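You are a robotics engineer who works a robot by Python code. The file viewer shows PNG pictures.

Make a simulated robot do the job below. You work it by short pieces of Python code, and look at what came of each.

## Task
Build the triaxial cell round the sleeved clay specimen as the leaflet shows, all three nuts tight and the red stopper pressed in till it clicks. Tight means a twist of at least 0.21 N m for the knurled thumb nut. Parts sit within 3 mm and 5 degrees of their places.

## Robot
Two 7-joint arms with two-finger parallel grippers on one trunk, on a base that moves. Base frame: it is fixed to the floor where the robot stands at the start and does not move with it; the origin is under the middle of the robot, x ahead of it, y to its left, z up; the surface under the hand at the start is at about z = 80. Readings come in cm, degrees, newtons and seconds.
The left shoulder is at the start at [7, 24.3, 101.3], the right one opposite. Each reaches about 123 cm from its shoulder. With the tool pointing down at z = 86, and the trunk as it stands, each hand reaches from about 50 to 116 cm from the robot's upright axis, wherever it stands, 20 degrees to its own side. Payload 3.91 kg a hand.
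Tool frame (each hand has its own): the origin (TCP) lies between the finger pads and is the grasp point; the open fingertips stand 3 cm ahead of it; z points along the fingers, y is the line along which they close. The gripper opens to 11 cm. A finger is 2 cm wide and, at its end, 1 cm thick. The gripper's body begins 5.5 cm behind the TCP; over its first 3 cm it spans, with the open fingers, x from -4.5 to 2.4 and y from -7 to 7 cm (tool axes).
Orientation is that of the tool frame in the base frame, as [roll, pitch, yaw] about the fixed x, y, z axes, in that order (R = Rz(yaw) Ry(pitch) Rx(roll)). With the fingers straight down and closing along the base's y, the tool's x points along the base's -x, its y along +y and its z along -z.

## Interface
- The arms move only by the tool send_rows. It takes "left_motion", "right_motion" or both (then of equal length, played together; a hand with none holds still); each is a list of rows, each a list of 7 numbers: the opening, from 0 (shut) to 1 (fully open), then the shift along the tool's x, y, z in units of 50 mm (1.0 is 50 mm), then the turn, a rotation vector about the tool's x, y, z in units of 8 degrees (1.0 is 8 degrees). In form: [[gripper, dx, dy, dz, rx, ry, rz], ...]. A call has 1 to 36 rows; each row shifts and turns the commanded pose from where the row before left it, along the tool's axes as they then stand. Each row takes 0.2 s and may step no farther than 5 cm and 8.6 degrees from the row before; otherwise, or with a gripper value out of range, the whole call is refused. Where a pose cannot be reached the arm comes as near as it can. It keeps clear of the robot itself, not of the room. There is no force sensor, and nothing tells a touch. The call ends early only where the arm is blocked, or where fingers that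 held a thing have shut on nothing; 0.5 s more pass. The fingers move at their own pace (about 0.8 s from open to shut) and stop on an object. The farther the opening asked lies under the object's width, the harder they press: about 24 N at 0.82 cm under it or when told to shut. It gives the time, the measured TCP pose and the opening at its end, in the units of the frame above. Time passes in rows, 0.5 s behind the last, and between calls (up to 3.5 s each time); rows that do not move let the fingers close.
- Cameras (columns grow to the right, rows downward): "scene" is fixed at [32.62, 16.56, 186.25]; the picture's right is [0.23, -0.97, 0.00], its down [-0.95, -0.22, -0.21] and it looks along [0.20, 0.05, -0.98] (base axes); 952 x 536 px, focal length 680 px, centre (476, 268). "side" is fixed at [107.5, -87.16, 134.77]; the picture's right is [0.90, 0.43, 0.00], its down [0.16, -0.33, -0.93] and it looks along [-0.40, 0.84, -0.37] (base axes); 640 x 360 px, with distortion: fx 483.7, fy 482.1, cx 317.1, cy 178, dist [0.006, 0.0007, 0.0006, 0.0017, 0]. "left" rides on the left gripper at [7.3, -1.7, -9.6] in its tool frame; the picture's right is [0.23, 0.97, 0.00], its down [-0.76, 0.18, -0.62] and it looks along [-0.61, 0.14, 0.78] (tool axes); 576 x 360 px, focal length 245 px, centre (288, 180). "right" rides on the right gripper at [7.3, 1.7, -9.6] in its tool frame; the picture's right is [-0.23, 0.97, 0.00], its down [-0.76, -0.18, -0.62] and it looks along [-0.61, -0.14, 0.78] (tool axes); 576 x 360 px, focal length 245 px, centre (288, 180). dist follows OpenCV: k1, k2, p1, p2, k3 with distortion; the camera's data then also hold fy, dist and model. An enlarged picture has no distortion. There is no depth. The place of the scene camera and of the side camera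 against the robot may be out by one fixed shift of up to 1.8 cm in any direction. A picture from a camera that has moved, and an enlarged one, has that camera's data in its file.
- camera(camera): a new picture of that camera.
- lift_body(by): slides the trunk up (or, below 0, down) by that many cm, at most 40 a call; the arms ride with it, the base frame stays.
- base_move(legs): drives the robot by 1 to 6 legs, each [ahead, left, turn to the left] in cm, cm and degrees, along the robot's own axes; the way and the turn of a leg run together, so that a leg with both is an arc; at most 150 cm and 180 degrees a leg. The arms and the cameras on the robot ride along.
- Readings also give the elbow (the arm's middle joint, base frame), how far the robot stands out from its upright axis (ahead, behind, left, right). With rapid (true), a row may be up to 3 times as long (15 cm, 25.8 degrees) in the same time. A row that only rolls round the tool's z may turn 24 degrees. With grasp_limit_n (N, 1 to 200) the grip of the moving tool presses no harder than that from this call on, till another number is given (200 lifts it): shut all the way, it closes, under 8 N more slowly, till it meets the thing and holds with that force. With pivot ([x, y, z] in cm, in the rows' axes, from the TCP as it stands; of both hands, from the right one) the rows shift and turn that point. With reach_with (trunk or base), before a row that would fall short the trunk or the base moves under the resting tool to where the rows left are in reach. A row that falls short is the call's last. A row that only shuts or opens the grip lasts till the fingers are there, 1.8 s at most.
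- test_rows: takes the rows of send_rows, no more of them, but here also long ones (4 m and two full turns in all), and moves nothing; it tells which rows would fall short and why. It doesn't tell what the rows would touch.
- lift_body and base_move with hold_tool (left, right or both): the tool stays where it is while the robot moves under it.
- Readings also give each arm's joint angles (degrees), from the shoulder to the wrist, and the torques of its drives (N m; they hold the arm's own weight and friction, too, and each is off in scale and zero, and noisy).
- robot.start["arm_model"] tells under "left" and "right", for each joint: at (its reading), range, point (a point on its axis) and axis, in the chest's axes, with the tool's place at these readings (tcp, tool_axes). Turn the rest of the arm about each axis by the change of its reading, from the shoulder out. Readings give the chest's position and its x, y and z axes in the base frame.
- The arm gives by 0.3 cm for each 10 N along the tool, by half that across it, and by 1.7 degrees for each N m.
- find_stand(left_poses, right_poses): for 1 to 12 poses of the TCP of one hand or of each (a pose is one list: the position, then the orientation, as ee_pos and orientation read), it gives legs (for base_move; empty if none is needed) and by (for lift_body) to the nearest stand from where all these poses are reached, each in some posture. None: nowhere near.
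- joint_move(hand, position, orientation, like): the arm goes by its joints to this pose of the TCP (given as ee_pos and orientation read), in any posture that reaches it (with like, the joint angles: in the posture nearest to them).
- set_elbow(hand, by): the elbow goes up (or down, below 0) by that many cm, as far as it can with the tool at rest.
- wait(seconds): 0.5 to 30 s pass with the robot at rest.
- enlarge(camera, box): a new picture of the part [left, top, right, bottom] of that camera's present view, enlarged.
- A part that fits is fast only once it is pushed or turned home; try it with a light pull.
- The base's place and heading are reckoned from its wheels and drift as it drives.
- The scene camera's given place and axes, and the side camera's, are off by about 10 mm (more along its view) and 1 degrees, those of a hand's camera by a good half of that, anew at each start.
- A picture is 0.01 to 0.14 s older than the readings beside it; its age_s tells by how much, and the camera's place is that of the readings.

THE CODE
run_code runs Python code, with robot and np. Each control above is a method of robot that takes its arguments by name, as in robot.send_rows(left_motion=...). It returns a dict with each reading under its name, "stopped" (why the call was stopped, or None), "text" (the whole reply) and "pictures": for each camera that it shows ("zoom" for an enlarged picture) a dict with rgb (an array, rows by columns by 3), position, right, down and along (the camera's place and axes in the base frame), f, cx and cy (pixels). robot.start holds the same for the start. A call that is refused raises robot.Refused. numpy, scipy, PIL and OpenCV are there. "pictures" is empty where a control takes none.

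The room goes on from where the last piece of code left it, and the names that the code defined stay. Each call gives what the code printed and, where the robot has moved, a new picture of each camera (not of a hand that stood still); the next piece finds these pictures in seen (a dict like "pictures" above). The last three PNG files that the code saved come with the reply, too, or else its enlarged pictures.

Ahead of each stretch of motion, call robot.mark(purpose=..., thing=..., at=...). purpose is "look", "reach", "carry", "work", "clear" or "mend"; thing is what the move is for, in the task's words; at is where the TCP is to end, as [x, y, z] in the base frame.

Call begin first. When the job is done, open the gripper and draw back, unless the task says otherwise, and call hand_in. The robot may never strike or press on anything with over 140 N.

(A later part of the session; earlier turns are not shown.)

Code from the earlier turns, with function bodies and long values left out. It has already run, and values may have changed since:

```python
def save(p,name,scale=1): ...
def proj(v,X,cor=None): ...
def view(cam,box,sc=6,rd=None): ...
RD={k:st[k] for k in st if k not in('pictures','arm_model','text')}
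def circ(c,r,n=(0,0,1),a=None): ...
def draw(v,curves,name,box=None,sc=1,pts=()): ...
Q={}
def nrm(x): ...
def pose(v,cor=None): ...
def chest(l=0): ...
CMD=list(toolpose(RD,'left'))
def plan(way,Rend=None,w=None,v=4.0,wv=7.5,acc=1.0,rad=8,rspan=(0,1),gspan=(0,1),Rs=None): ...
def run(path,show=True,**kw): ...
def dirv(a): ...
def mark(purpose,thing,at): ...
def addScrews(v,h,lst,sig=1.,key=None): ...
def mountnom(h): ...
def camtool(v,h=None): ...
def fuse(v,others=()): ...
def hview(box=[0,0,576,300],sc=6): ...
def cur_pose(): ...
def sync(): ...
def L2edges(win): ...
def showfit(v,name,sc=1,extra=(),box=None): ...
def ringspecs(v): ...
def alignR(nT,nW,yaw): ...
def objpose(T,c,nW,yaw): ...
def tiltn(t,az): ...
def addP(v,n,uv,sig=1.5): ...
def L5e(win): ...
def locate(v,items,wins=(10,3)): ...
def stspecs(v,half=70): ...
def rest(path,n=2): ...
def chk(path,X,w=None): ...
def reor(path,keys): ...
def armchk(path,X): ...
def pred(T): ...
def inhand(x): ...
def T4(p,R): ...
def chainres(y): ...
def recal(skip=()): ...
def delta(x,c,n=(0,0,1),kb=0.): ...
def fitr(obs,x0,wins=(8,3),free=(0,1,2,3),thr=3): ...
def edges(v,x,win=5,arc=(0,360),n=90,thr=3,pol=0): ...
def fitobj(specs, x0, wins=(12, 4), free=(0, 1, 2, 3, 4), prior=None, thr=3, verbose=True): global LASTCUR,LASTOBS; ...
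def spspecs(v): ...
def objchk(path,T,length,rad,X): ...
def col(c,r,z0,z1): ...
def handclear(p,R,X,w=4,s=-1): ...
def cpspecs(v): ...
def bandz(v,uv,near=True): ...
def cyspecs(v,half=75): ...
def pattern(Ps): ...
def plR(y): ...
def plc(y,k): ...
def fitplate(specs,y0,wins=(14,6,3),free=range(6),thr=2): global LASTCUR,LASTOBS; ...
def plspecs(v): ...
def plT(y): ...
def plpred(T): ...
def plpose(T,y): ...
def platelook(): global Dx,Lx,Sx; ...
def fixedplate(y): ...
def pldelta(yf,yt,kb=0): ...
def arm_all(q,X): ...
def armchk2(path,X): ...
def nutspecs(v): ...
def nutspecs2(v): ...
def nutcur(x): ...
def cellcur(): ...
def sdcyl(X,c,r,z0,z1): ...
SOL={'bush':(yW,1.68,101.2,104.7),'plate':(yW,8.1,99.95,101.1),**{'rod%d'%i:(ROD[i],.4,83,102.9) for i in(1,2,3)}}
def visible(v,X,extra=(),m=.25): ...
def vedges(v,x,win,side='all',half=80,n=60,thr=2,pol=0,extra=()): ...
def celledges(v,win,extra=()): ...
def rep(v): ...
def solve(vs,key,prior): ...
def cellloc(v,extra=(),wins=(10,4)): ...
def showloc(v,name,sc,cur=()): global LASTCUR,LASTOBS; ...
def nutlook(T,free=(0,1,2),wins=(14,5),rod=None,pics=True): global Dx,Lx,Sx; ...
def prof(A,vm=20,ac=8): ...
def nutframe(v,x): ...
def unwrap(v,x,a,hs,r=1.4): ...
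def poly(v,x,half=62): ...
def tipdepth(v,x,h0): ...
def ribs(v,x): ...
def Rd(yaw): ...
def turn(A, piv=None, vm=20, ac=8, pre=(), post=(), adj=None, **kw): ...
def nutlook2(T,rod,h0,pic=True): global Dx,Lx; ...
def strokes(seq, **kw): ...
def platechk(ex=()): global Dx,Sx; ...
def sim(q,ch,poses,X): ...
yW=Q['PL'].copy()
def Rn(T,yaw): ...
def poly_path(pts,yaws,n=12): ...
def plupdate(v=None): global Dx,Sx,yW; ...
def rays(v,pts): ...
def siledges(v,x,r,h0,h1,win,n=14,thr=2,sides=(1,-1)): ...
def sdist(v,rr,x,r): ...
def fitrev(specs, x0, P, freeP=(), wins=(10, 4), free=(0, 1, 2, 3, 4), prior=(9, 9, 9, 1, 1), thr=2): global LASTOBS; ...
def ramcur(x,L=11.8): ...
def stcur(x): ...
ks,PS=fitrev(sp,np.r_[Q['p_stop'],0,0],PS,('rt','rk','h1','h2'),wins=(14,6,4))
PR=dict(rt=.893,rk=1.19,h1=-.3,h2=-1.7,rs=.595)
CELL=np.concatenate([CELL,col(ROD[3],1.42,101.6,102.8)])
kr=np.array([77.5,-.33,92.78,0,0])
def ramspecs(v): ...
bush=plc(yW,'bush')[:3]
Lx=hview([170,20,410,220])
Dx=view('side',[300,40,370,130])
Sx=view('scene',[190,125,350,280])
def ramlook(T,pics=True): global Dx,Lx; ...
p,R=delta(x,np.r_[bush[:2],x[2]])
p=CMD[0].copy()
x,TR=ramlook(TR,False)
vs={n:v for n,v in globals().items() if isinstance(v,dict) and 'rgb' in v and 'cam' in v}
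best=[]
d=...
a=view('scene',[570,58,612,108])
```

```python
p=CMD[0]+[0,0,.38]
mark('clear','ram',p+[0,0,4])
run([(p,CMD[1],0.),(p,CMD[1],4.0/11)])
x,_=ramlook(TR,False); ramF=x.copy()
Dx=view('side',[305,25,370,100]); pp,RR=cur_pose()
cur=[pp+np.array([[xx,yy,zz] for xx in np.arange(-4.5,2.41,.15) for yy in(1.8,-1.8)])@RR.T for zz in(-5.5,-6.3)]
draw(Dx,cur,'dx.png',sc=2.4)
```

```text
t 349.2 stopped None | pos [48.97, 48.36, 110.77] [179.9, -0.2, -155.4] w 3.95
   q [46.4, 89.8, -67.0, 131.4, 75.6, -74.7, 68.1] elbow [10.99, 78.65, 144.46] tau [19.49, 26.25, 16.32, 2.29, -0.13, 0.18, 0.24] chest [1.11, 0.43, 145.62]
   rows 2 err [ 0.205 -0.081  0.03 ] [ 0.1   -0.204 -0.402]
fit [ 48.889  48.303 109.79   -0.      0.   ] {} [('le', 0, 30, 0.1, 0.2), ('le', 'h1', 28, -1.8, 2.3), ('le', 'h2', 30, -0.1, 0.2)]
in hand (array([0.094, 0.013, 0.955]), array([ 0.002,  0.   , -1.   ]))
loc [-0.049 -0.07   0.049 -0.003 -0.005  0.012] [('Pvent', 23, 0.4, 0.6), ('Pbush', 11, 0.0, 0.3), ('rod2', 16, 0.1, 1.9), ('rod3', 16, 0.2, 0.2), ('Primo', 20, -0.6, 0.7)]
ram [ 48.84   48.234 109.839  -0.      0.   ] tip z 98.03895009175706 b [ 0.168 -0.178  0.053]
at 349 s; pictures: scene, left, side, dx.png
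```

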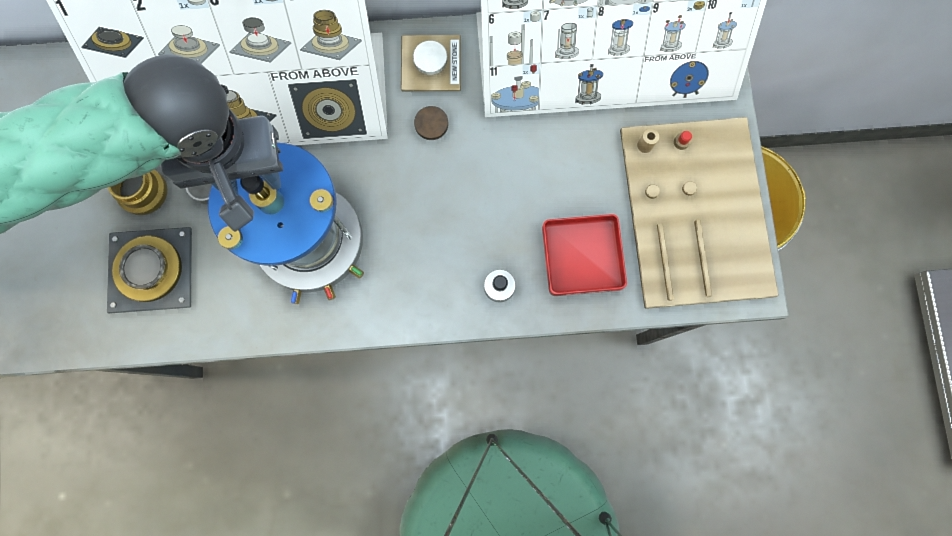

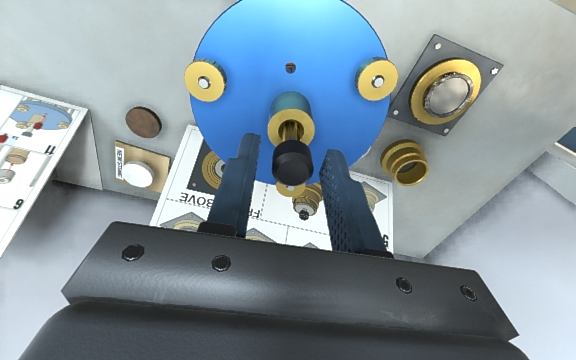

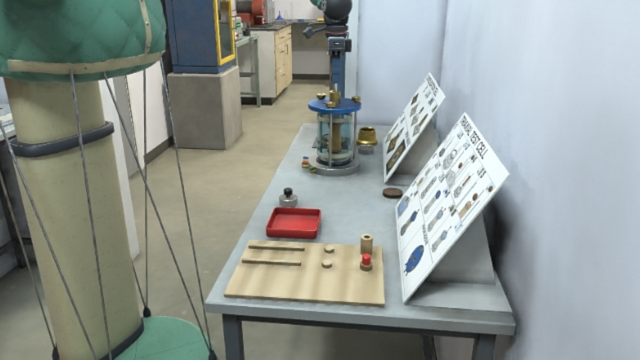

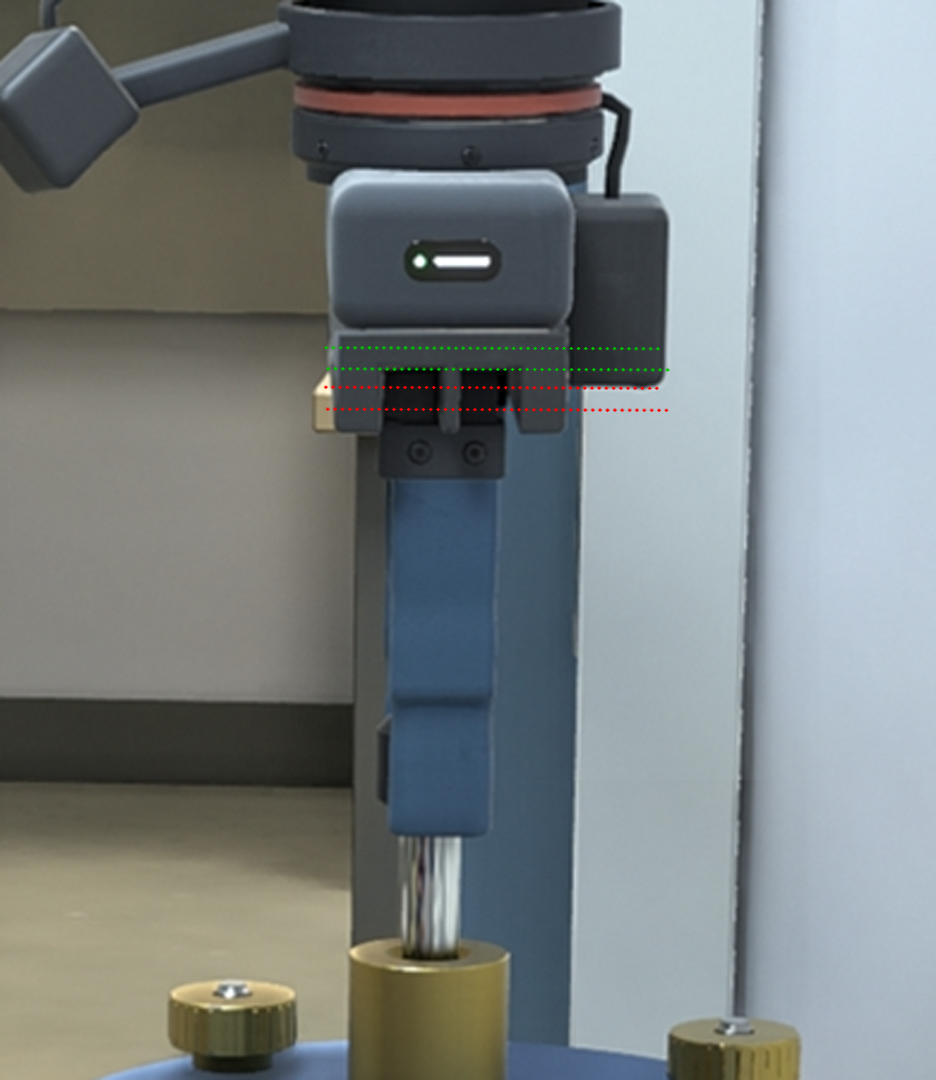

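```python
SOL['ram']=(ramF,.62,104.7,108.2); SOL['knob']=(ramF,1.22,108.1,109.85)
RAMIN=np.concatenate([col(ramF,1.2,108.4,109.6),col(ramF,.9,109,109.82),col(ramF,.6,104.8,108.5)])
CELL0=CELL.copy(); CELL=np.concatenate([CELL0,RAMIN])
HOLD=np.concatenate([col(kr,1.3,81,85),col(ks,1.3,81,82.2),col(ks,.9,82.2,84)])
g=ks[:3]+[0,0,1.6]+.2*dirv(218)+[.1,.22,0]
path=plan([CMD[0]+[0,0,7],[61,26,114],g+[0,0,10],g],Rd(218),3.8,rad=[3,13,6],rspan=(.1,.85),gspan=(.2,1))
print(chk(path,CELL),chk(path,HOLD),armchk2(path,CELL),len(path))
assert chk(path,HOLD)[0]>.5 and chk(path,CELL)[0]>.4 and armchk2(path,CELL)[0]>4
mark('reach','red stopper',g)
run(rest(path,2))
Lx=hview([230,100,350,200])
PS=dict(rt=.697,rk=.895,h1=-.2,h2=-1.78)
def stspecs(v): return [('c',v,0,'rt','all',0,0),('c',v,'h1','rk','far',55,0),('c',v,'h2','rk','near',50,0)]
x,_=fitrev(stspecs(Lx),ks,PS,wins=(24,6),free=(0,1,2),thr=1); TS=inhand(x); LASTCUR=stcur(x); showfit(Lx,'lx.png'); print('b',cur_pose()[0]-CMD[0])
```

```text
(0.58, 'fing') (0.79, 'fing') (np.float64(2.3), array([ 52.,  14., -77.,  74.,  54., -83.,  96.]), array([ 51.,  34., 113.])) 25
Traceback (most recent call last):
  File "code129", line 8, in <module>
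    assert chk(path,HOLD)[0]>.5 and chk(path,CELL)[0]>.4 and armchk2(path,CELL)[0]>4
           ^^^^^^^^^^^^^^^^^^^^^^^^^^^^^^^^^^^^^^^^^^^^^^^^^^^^^^^^^^^^^^^^^^^^^^^^^
AssertionError
at 349 s; pictures: none, as the robot has not moved
```

```python
vent=plc(yW,'vent')[:3]
for yw in(218,190,160,130,100):
    g=ks[:3]+[0,0,1.6]+.2*dirv(yw)+[.1,.22,0]
    path=plan([CMD[0]+[0,0,7],[61,26,114],g+[0,0,10],g],Rd(yw),3.8,rad=[3,13,6],rspan=(.1,.85),gspan=(.2,1))
    a=sim(RD['left_joint angles'],chest(),path,CELL)
    b=sim(a[3],chest(),poly_path([g,g+[0,0,14],[58,22,113],vent+[0,0,12],vent+[0,0,4]],[yw,yw,(yw+218)/2,218,218]),CELL)
    print(yw,a[:3],chk(path,HOLD),b[:3])
```

```text
218 (2.3, array([ 52.,  14., -77.,  74.,  54., -83.,  96.]), array([ 51.,  34., 113.])) (0.79, 'fing') (2.9, array([ 39.,  88., -67., 133.,  69., -71.,  86.]), array([ 12.,  79., 142.]))
190 (3.1, array([ 53.,  15., -79.,  74.,  56., -82.,  69.]), array([ 51.,  35., 114.])) (0.73, 'fing') (3.7, array([ 39.,  88., -67., 133.,  69., -71.,  86.]), array([ 12.,  79., 142.]))
160 (4.0, array([ 55.,  15., -81.,  74.,  57., -81.,  39.]), array([ 52.,  35., 115.])) (0.71, 'fing') (4.6, array([ 39.,  88., -67., 133.,  69., -71.,  86.]), array([ 12.,  79., 142.]))
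130 (4.9, array([ 56.,  15., -82.,  74.,  59., -80.,  10.]), array([ 53.,  35., 115.])) (0.73, 'fing') (5.6, array([ 39.,  88., -67., 133.,  69., -71.,  86.]), array([ 12.,  79., 142.]))
100 (5.8, array([ 57.,  15., -84.,  74.,  60., -79., -19.]), array([ 53.,  35., 116.])) (0.8, 'fing') (6.5, array([ 39.,  88., -67., 133.,  69., -71.,  86.]), array([ 12.,  79., 142.]))
at 349 s; pictures: none, as the robot has not moved
```

```python
yw=140
g=ks[:3]+[0,0,1.58]+.2*dirv(yw)+[.1,.25,0]
path=plan([CMD[0]+[0,0,7],[61,26,114],g+[0,0,11],g],Rd(yw),3.8,rad=[3,13,6],rspan=(.1,.85),gspan=(.2,1))
print(chk(path,CELL),chk(path,HOLD),armchk2(path,CELL),len(path))
assert chk(path,HOLD)[0]>.5 and chk(path,CELL)[0]>.4 and armchk2(path,CELL)[0]>4
mark('reach','red stopper',g)
run(rest(path,2))
Lx=hview([230,100,350,200])
PS=dict(rt=.697,rk=.895,h1=-.2,h2=-1.78)
def stspecs(v): return [('c',v,0,'rt','all',0,0),('c',v,'h1','rk','far',55,0),('c',v,'h2','rk','near',50,0)]
x,_=fitrev(stspecs(Lx),ks,PS,wins=(24,6),free=(0,1,2),thr=1); TS=inhand(x); LASTCUR=stcur(x); showfit(Lx,'lx.png'); print('b',cur_pose()[0]-CMD[0])
```

```text
(0.58, 'fing') (0.69, 'fing') (np.float64(4.9), array([ 55.,  15., -82.,  74.,  58., -80.,  20.]), array([ 52.,  35., 115.])) 25
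t 355.3 stopped None | pos [79.64, -5.75, 85.99] [179.7, 0.0, 139.8] w 3.7
   q [57.0, 15.5, -83.8, 75.0, 59.2, -79.0, 20.6] elbow [51.87, 34.8, 117.23] tau [50.97, -3.62, 17.93, 6.19, 0.0, 0.15, 0.19] chest [1.68, -0.25, 145.46]
   rows 27 err [ 0.205 -0.132  0.411] [ 0.189 -0.493 -0.201]
fit [79.546 -5.991 83.96   0.001 -0.003] {} [('le', 0, 29, 0.5, 0.6), ('le', 'h1', 29, -0.0, 0.6), ('le', 'h2', 30, -0.1, 0.2)]
in hand (array([-0.017, -0.194,  1.985]), array([-0.002,  0.003, -1.   ]))
b [ 0.218 -0.222  0.366]
at 355 s; pictures: scene, right, left, side, lx.png
```

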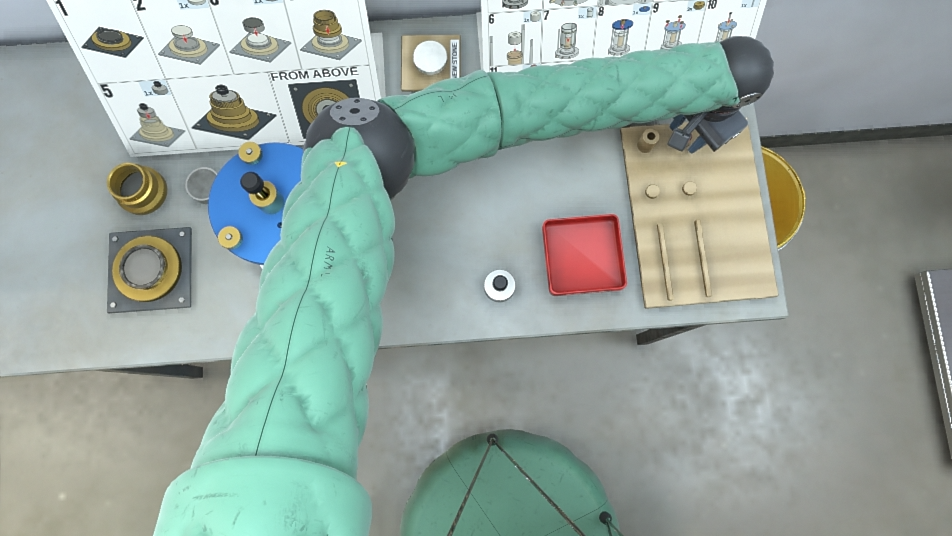

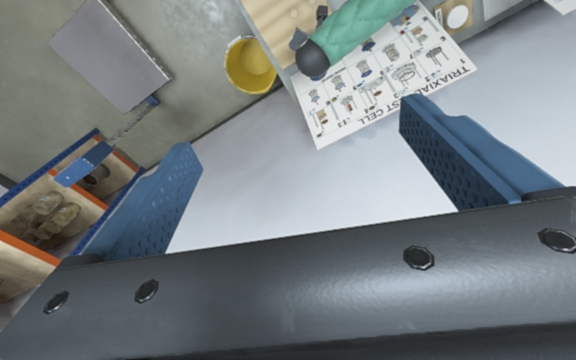

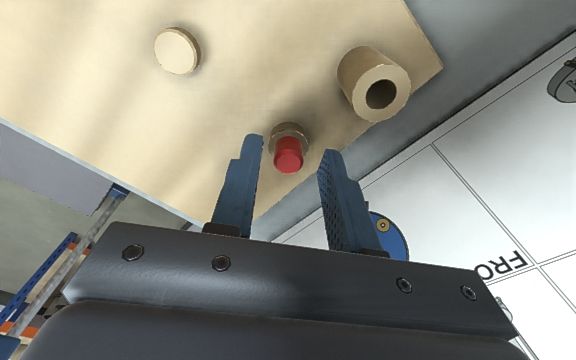

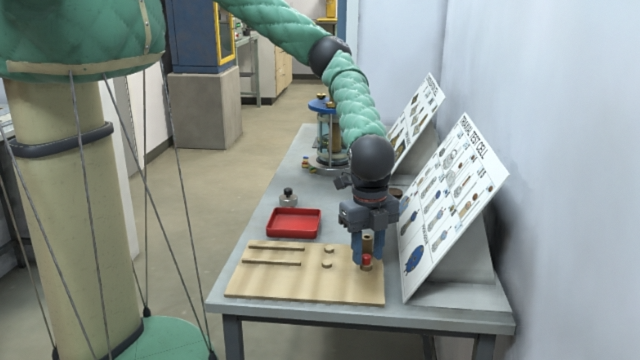

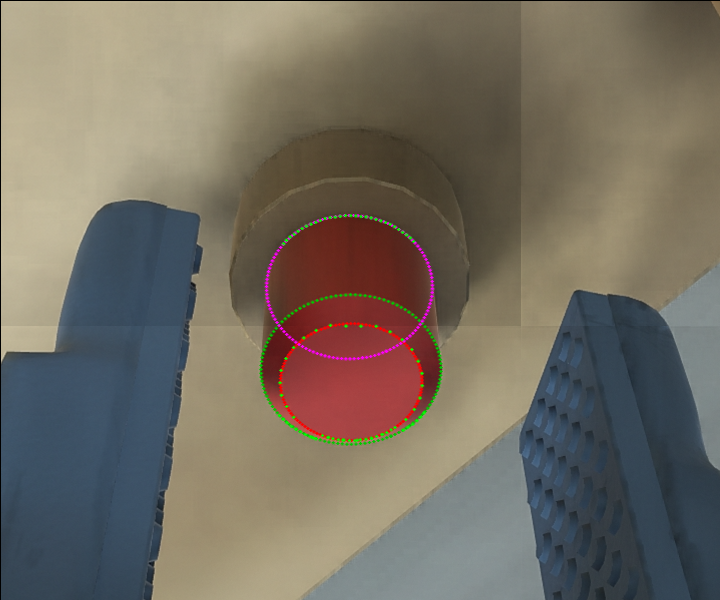

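```python
p=CMD[0]+CMD[1]@np.array([.13,-.18,.29])
run([(p,CMD[1],2.8/11)])
Lx=hview([230,100,350,200]); x,_=fitrev(stspecs(Lx),x,PS,wins=(20,6),free=(0,1,2),thr=1); TS=inhand(x)
assert abs(TS[0][1])<.2
p=CMD[0]+CMD[1]@np.array([0,TS[0][1]*.8,np.clip(TS[0][2]-1.7,-.1,.1)])
run([(p,CMD[1],0.),(p,CMD[1],0.)])
Lx=hview([230,100,350,200]); Db=view('side',[345,235,390,280])
x,_=fitrev(stspecs(Lx),x,PS,wins=(16,6),thr=1,prior=(9,9,9,.01,.01)); TS=inhand(x); LASTCUR=stcur(x); showfit(Lx,'lx.png',1.3); print('b',cur_pose()[0]-CMD[0]); save(Db,'db.png',3)
```

```text
t 356.1 stopped None | pos [79.38, -5.79, 85.54] [179.7, -0.1, 139.8] w 2.8
   q [56.7, 15.4, -83.8, 75.0, 59.0, -78.9, 20.7] elbow [51.45, 35.3, 116.95] tau [51.11, -2.53, 17.65, 6.23, 0.03, 0.13, 0.3] chest [1.67, -0.24, 145.46]
   rows 1 err [ 0.162 -0.118  0.25 ] [ 0.253 -0.417 -0.201]
fit [79.549 -5.961 83.917  0.001 -0.003] {} [('le', 0, 30, 0.5, 0.5), ('le', 'h1', 30, -2.9, 2.9), ('le', 'h2', 30, -0.2, 0.3)]
in hand (array([-0.175,  0.052,  1.672]), array([ 0.   ,  0.002, -1.   ]))
t 357.1 stopped None | pos [79.37, -5.8, 85.57] [179.7, -0.3, 139.9] w 1.65
   q [56.7, 15.4, -83.8, 75.0, 59.0, -79.0, 20.7] elbow [51.45, 35.3, 116.95] tau [51.0, -3.18, 17.43, 5.99, 0.0, 0.05, 0.21] chest [1.68, -0.23, 145.46]
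   rows 2 err [ 0.125 -0.16   0.252] [ 0.382 -0.263 -0.102]
fit [79.607 -6.033 83.779  0.006 -0.004] {} [('le', 0, 30, 1.6, 1.6), ('le', 'h1', 29, -0.5, 1.8), ('le', 'h2', 29, -0.1, 0.3)]
in hand (array([-0.271,  0.049,  1.839]), array([-0.002,  0.004, -1.   ]))
b [ 0.126 -0.266  0.301]
at 357 s; pictures: scene, left, side, lx.png, db.png
```

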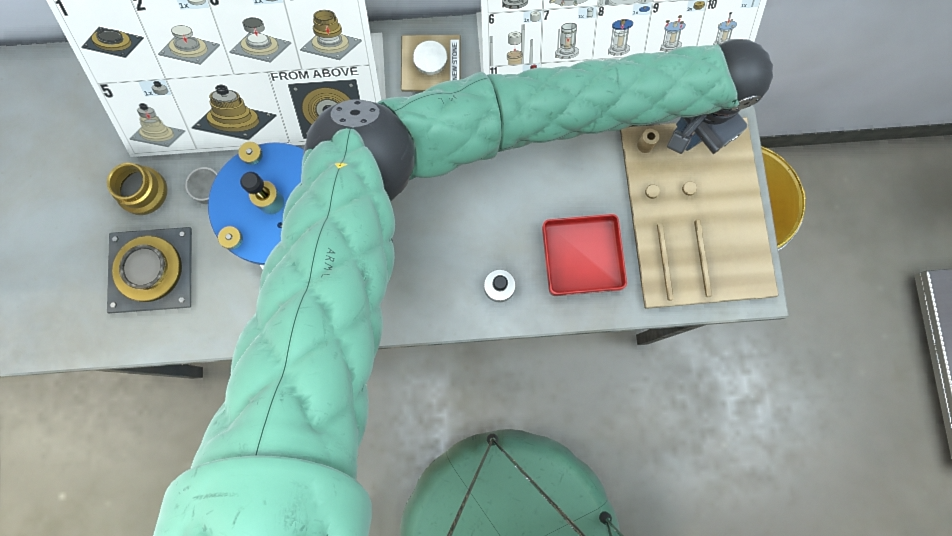

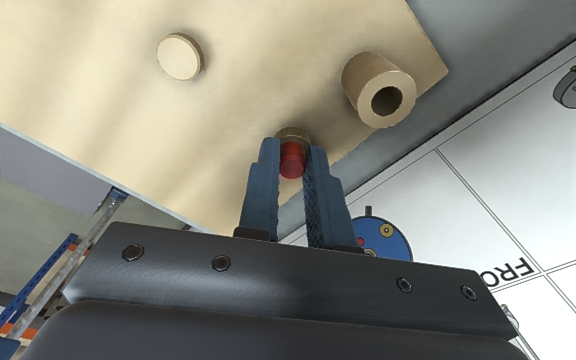

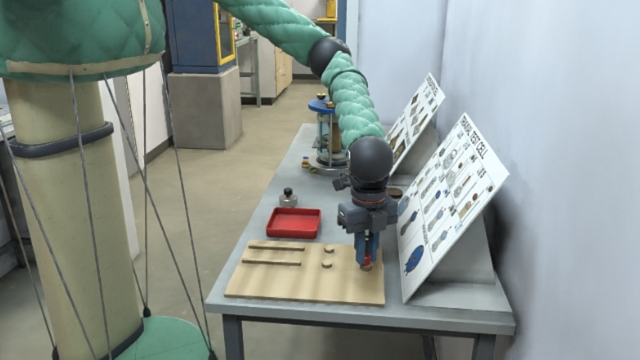

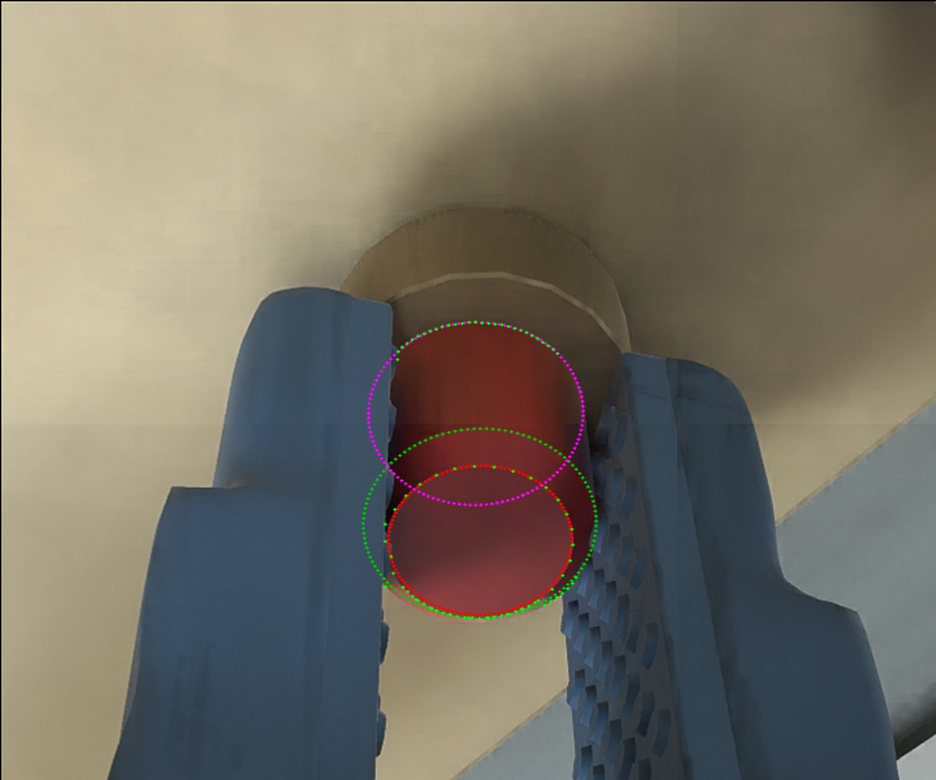

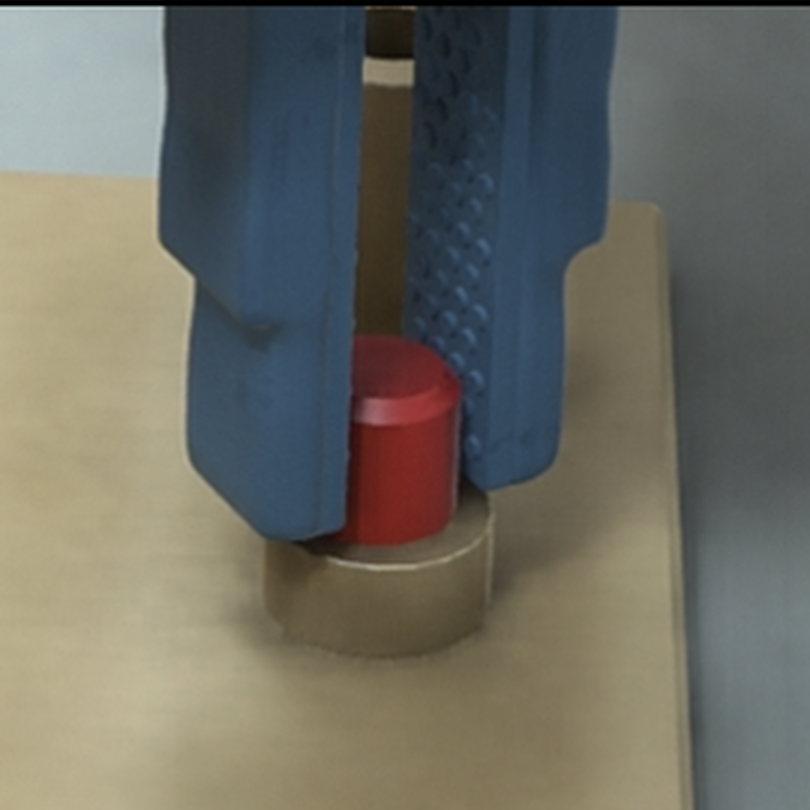

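```python
RED=(-1,.5,.5)
def stspecs(v): return [('c',v,0,'rt','near',100,0),('c',v,'h1','rk','near',45,0),('c',v,'h1','rk','far',48,RED),('c',v,'h2','rk','near',45,RED)]
x,_=fitrev(stspecs(Lx),x,PS,wins=(8,4),thr=.6,prior=(9,9,9,.01,.01)); TS=inhand(x); LASTCUR=stcur(x); showfit(Lx,'lx0.png',2,box=[240,200,500,520])
assert abs(TS[0][1])<.05 and abs(TS[0][2]-1.7)<.15
TS=(TS[0],np.array([0,0,-1.]))
R=Rn(TS,218); p=vent+[-.13,.17,3.45]-R@TS[0]
path=plan([CMD[0]+[0,0,16],[59,22,113],p+[0,0,6.5]+1.*dirv(218),p],R,acc=.7,rad=[11,13,4],rspan=(.08,.85))
print(p,chk(path,CELL),armchk2(path,CELL),len(path),objchk(path[:-5],TS,2.2,.9,CELL))
assert armchk2(path,CELL)[0]>4 and chk(path,CELL)[0]>.9
mark('carry','red stopper',p-[0,0,1.6])
run(rest(path,2))
def stlook(T,pics=True,sc=False):
    global Lx,Dx,Sx
    Lx=hview([130,40,450,240]); x,_=fitrev(stspecs(Lx),pred(T),PS,wins=(10,4),thr=.6,prior=(9,9,9,.01,.01)); T=inhand(x)
    cellloc(Lx,[(x,.95,x[2]-1.8,x[2]),(x,.45,x[2]-2.8,x[2])]); x=pred(T); print('stop',x,'off',x[:3]-vent-[0,0,1.8],'b',cur_pose()[0]-CMD[0])
    Dx=view('side',[300,60,370,130]); Sx=view('scene',[245,195,305,245])
    if pics:
        showloc(Lx,'lx.png',.55,stcur(x)); c=proj(Dx,vent); draw(Dx,stcur(x)+[circ(vent,.4)] if sc else [],'dx.png',sc=5,box=[c[0]-60,c[1]-90,c[0]+80,c[1]+30]); draw(Sx,stcur(x)+[circ(vent,.4)] if sc else [],'sx.png',sc=2.5)
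    return x,T
x,TS=stlook(TS,sc=True)
```

```text
fit [79.475 -5.98  84.    -0.008  0.002] {} [('le', 0, 28, -0.0, 0.3), ('le', 'h1', 30, 0.2, 0.3), ('le', 'h1', 24, -0.0, 0.2), ('le', 'h2', 29, -0.0, 0.1)]
in hand (array([-0.135,  0.005,  1.619]), array([ 0.012,  0.   , -1.   ]))
[ 45.91   46.202 106.318] (0.83, 'fing') (np.float64(6.1), array([ 39.,  90., -67., 134.,  70., -70.,  85.]), array([ 12.,  78., 144.])) 27 3.63
Traceback (most recent call last):
  File "code133", line 9, in <module>
    assert armchk2(path,CELL)[0]>4 and chk(path,CELL)[0]>.9
           ^^^^^^^^^^^^^^^^^^^^^^^^^^^^^^^^^^^^^^^^^^^^^^^^
AssertionError
at 357 s; pictures: lx0.png
```

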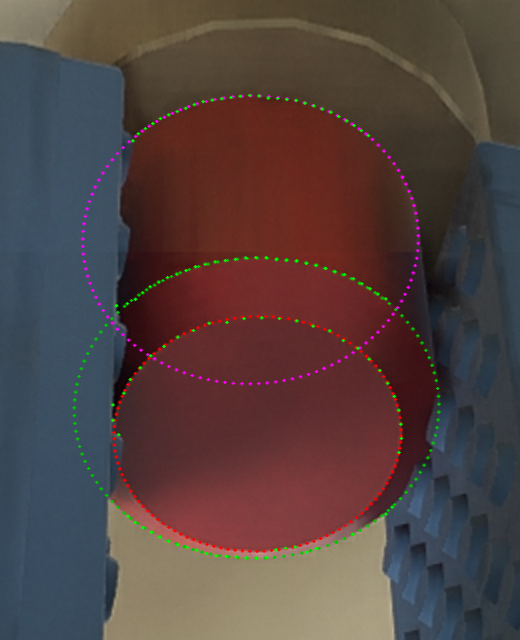

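```python
print(chk(path,CELL,1.65),chk(path[:-4],CELL,1.65))
mark('carry','red stopper',p-[0,0,1.6])
run(rest(path,2))
def stlook(T,pics=True,sc=False):
    global Lx,Dx,Sx
    Lx=hview([130,40,450,240]); x,_=fitrev(stspecs(Lx),pred(T),PS,wins=(10,4),thr=.6,prior=(9,9,9,.01,.01)); T=inhand(x)
    cellloc(Lx,[(x,.95,x[2]-1.8,x[2]),(x,.45,x[2]-2.8,x[2])]); x=pred(T); print('stop',x,'off',x[:3]-vent-[0,0,1.8],'b',cur_pose()[0]-CMD[0])
    Dx=view('side',[300,60,370,130]); Sx=view('scene',[245,195,305,245])
    if pics:
        showloc(Lx,'lx.png',.55,stcur(x)); c=proj(Dx,vent); draw(Dx,stcur(x)+[circ(vent,.4)] if sc else [],'dx.png',sc=5,box=[c[0]-60,c[1]-90,c[0]+80,c[1]+30]); draw(Sx,stcur(x)+[circ(vent,.4)] if sc else [],'sx.png',sc=2.5)
    return x,T
x,TS=stlook(TS,sc=True)
```

```text
(0.92, 'fing') (2.22, 'fing')
t 363.8 stopped None | pos [45.84, 46.09, 106.48] [-179.9, 0.0, -142.6] w 1.65
   q [39.8, 89.1, -66.9, 133.9, 69.5, -71.1, 85.5] elbow [10.92, 78.47, 143.1] tau [17.98, 27.81, 14.93, 2.87, -0.11, 0.07, 0.19] chest [1.16, 0.36, 145.59]
   rows 29 err [-0.07  -0.112  0.162] [-0.12  -0.311 -0.6  ]
fit [ 45.945  46.134 104.949  -0.012  -0.006] {} [('le', 0, 27, -0.3, 0.4), ('le', 'h1', 30, 0.2, 0.2), ('le', 'h1', 30, 0.0, 0.2), ('le', 'h2', 29, 0.0, 0.2)]
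in hand (array([-0.13 ,  0.002,  1.609]), array([ 0.013,  0.001, -1.   ]))
loc [-0.025 -0.026  0.021  0.065 -0.012  0.024] [('Pvent', 7, 2.3, 2.8), ('Pbush', 5, -1.6, 1.6), ('rod2', 16, -0.0, 1.3), ('rod3', 16, 0.1, 0.4), ('Primo', 19, -0.6, 0.8), ('Pbot', 30, -0.3, 0.5), ('basetop', 12, 0.0, 0.4)]
stop [ 45.92   46.11  104.971  -0.012  -0.007] off [-0.216 -0.01   1.922] b [-0.094 -0.173  0.261]
at 364 s; pictures: scene, right, left, side, lx.png, dx.png, sx.png
```

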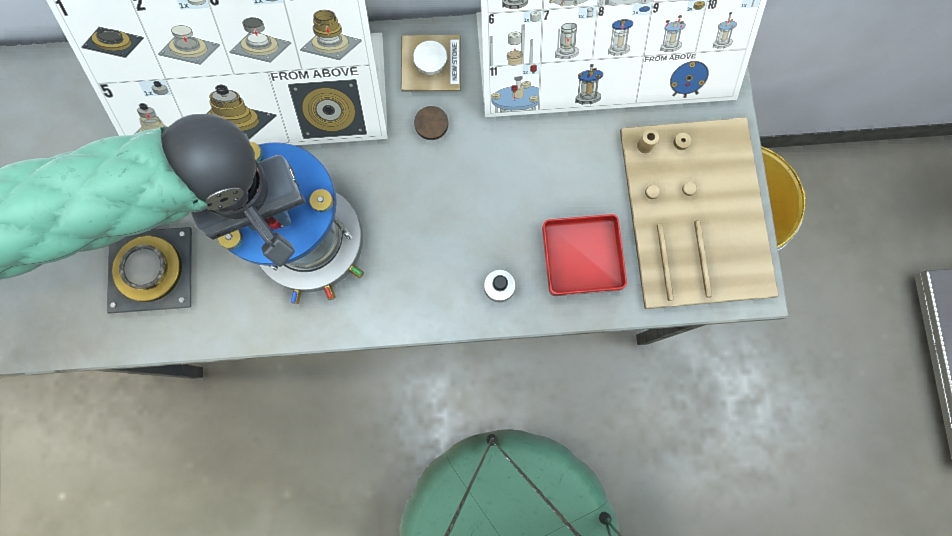

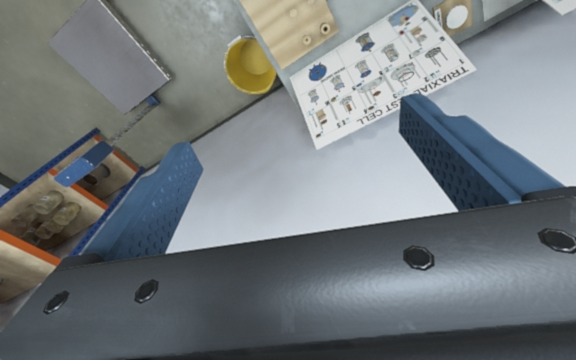

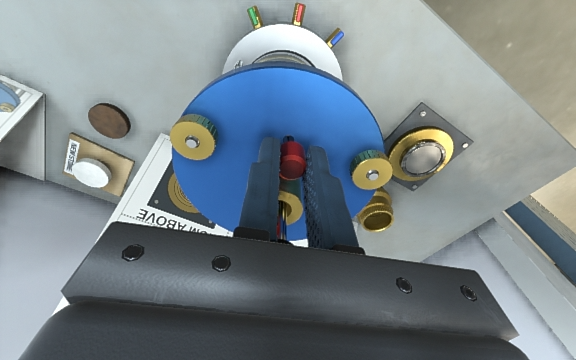

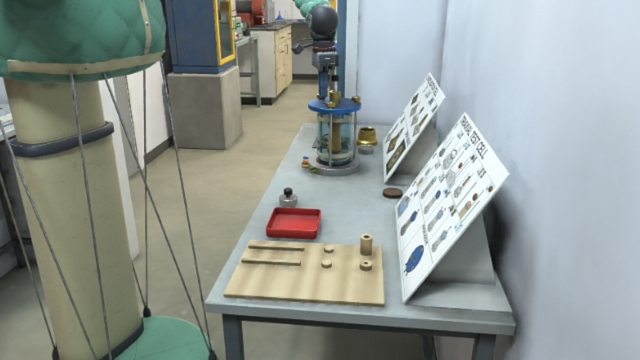

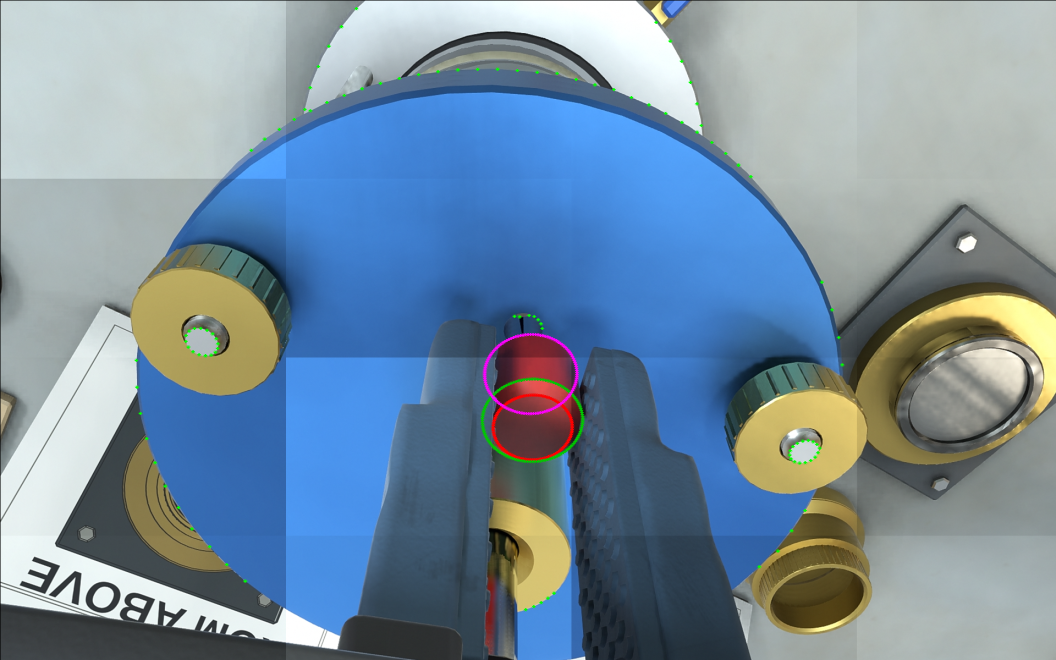

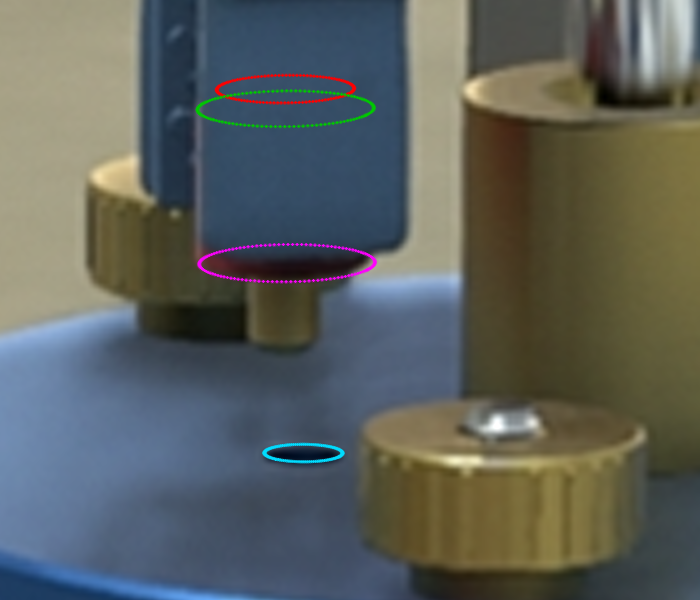

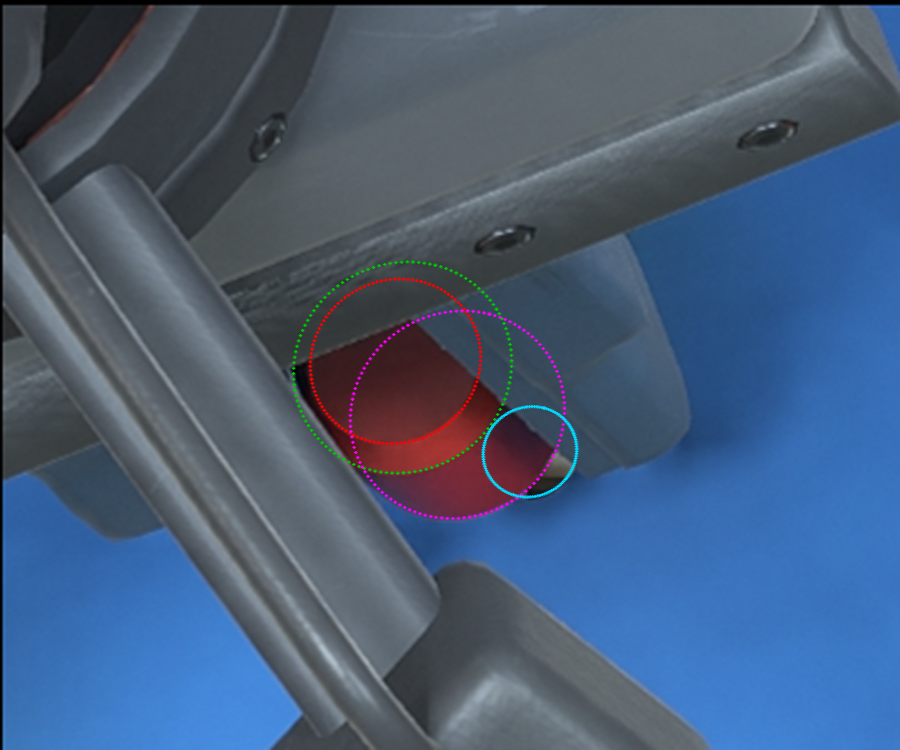

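```python
PS['h2']=-1.8; PS['rp']=.365
def stoff(x,ventvis=True):
    # direct offsets: hand camera gives tool y, side camera gives its right axis
    xh,_=fitrev(stspecs(Lx),x,PS,wins=(5,3),thr=.6,prior=(9,9,9,.01,.01)); inhand(xh)
    n=nrm(xh[3:]); tip=xh[:3]-2.6*n
    xs,P=fitrev([('s',Dx,'rp',-2.1,-2.5,(1,-1)),('c',Dx,-2.6,'rp','near',60,0)],xh,PS,('rp',),wins=(8,8),free=(0,1,2),prior=(.1,.1,.2,1,1))
    tips=xs[:3]-2.6*n; rs=pose(Dx)[1][:,0]
    vs_=fitobj([(Dx,0,.41,'all',70,1)],np.r_[vent,0,0],wins=(8,8),free=(0,1,2),prior=(.1,.1,.1,1,1),thr=1.5)
    print('tip-vent (hand)',tip-vent,'along side axis',(tip-vent)@rs,'| side direct',(tips-vs_[:3])@rs,'dz',(tips-vs_[:3])[2])
    if ventvis:
        vh=fitobj([(Lx,0,.41,'near',75,1)],np.r_[vent,0,0],wins=(8,4),free=(0,1),thr=1.5); print('hand direct',tip-vh[:3])
    return xh
xh=stoff(x)
```

```text
fit [ 45.934  46.128 104.936  -0.015  -0.011] {} [('le', 0, 27, -0.2, 0.5), ('le', 'h1', 30, 0.2, 0.2), ('le', 'h1', 30, -0.0, 0.2), ('le', 'h2', 29, -0.0, 0.2)]
in hand (array([-0.152,  0.009,  1.643]), array([ 0.018, -0.   , -1.   ]))
fit [ 45.87   46.104 104.917  -0.015  -0.011] {'rp': 0.366} [('si', 'rp', 28, 0.1, 0.1), ('si', -2.6, 30, -0.1, 0.1)]
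fit [ 46.137  46.116 101.218   0.      0.   ] [('side', 40, -0.2, 0.2)]
tip-vent (hand) [-0.163  0.036  1.088] along side axis -0.1322953293038096 | side direct -0.19873603803610554 dz 1.0991227032643138
fit [ 46.113  46.129 101.249   0.      0.   ] [('left', 31, 0.3, 0.6)]
hand direct [-0.14   0.028  1.088]
at 364 s; pictures: none, as the robot has not moved
```

```python
PS['h2']=-1.765
p=CMD[0]+[.19,.015,0]
run([(p+[0,0,-dz],CMD[1],0.) for dz in(.2,.5,.72,.8)])
TS=(TS[0],np.array([0.003,0,-1.]))
x,TS=stlook(TS); xh=stoff(x,False)
```

```text
t 365.1 stopped None | pos [46.02, 46.22, 105.59] [-180.0, 0.0, -142.6] w 1.65
   q [39.3, 88.4, -67.2, 133.1, 68.8, -70.7, 85.5] elbow [11.14, 78.31, 142.9] tau [19.11, 28.53, 14.91, 1.89, 0.0, 0.15, 0.25] chest [1.16, 0.36, 145.59]
   rows 4 err [-0.08   0.003  0.072] [-0.041 -0.25  -0.6  ]
fit [ 46.129  46.29  104.09   -0.007  -0.006] {} [('le', 0, 28, -0.2, 0.4), ('le', 'h1', 30, 0.2, 0.2), ('le', 'h1', 30, -0.0, 0.2), ('le', 'h2', 29, 0.0, 0.2)]
in hand (array([-0.116, -0.002,  1.588]), array([ 0.009, -0.001, -1.   ]))
loc [ 0.051 -0.127 -0.04   0.    -0.032  0.037] [('Pvent', 6, -0.5, 1.0), ('rod2', 16, 0.2, 1.5), ('rod3', 16, -0.0, 0.3), ('Primo', 17, -0.8, 0.8), ('Pbot', 29, -0.0, 0.5), ('basetop', 11, -0.1, 0.5)]
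stop [ 46.181  46.163 104.05   -0.008  -0.006] off [0.045 0.042 1.001] b [-0.015 -0.124  0.12 ]
fit [ 46.182  46.163 104.049  -0.008  -0.006] {} [('le', 0, 28, -0.2, 0.3), ('le', 'h1', 30, 0.1, 0.2), ('le', 'h1', 29, 0.0, 0.2), ('le', 'h2', 29, -0.1, 0.3)]
in hand (array([-0.117, -0.003,  1.589]), array([ 0.009, -0.001, -1.   ]))
fit [ 46.21   46.175 104.045  -0.008  -0.006] {'rp': 0.343} [('si', 'rp', 28, 0.0, 0.0), ('si', -2.6, 30, 0.3, 0.4)]
fit [ 46.149  46.12  101.22    0.      0.   ] [('side', 40, -0.0, 0.2)]
tip-vent (hand) [0.066 0.058 0.2  ] along side axis 0.08395544705624243 | side direct 0.10386494157791583 dz 0.22467736325933174
at 365 s; pictures: scene, left, side, lx.png, dx.png, sx.png
```

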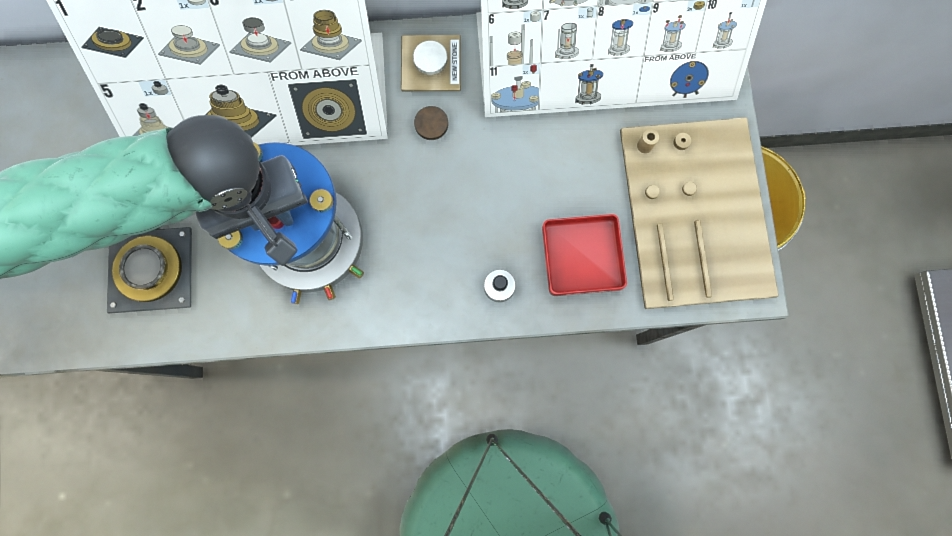

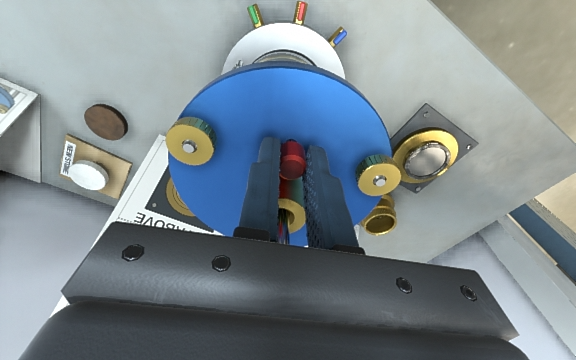

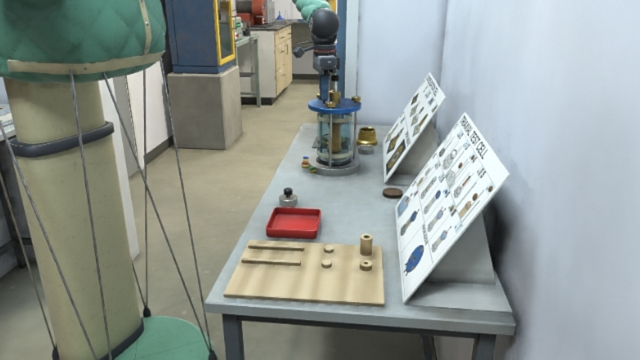

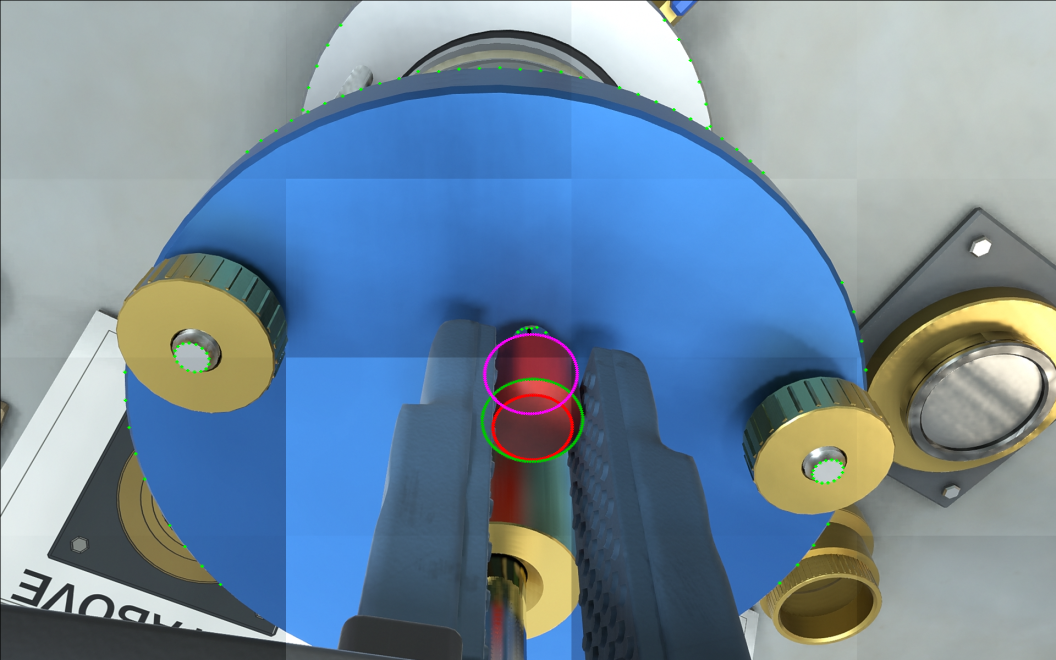

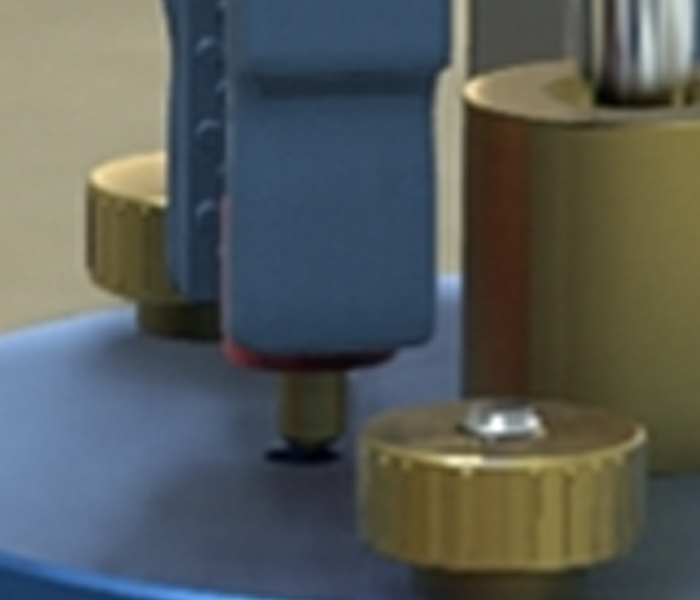

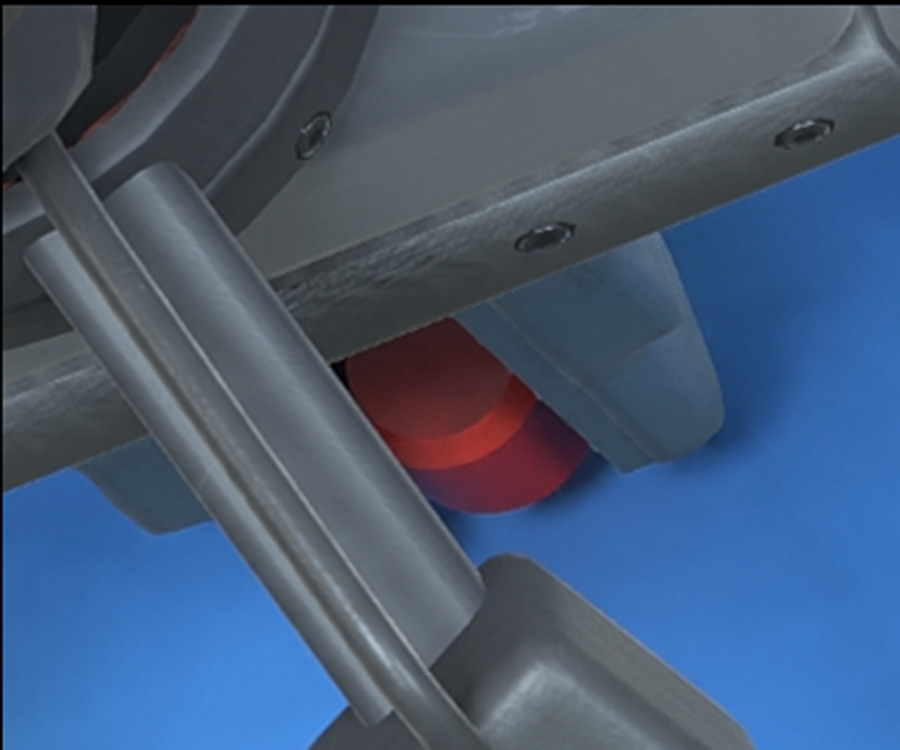

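```python
p=CMD[0]+[-.078,-.06,0]
run([(p+[0,0,-dz],CMD[1],0.) for dz in(.02,.1,.25,.42,.58)])
x,TS=stlook(TS)
```

```text
t 366.4 stopped None | pos [45.98, 46.09, 104.94] [-180.0, 0.0, -142.6] w 1.65
   q [38.9, 88.1, -67.5, 132.9, 68.1, -70.3, 85.7] elbow [11.29, 78.03, 142.44] tau [19.86, 28.25, 15.38, 4.04, 0.02, 0.1, 0.15] chest [1.17, 0.37, 145.59]
   rows 5 err [-0.042 -0.067  0.002] [-0.041 -0.25  -0.6  ]
fit [ 46.1    46.175 103.364  -0.006  -0.006] {} [('le', 0, 28, -0.3, 0.4), ('le', 'h1', 30, 0.1, 0.2), ('le', 'h1', 30, -0.0, 0.2), ('le', 'h2', 29, -0.0, 0.2)]
in hand (array([-0.11 , -0.004,  1.579]), array([ 0.008, -0.   , -1.   ]))
loc [-0.031 -0.116  0.091 -0.038 -0.048  0.043] [('rod2', 16, 0.2, 1.5), ('rod3', 16, 0.0, 0.4), ('Primo', 15, -1.2, 1.2), ('Pbot', 30, -0.2, 0.4), ('basetop', 13, -0.2, 0.3)]
stop [ 46.07   46.057 103.455  -0.007  -0.005] off [-0.066 -0.063  0.406] b [-0.043 -0.164  0.096]
at 366 s; pictures: scene, left, side, lx.png, dx.png, sx.png
```

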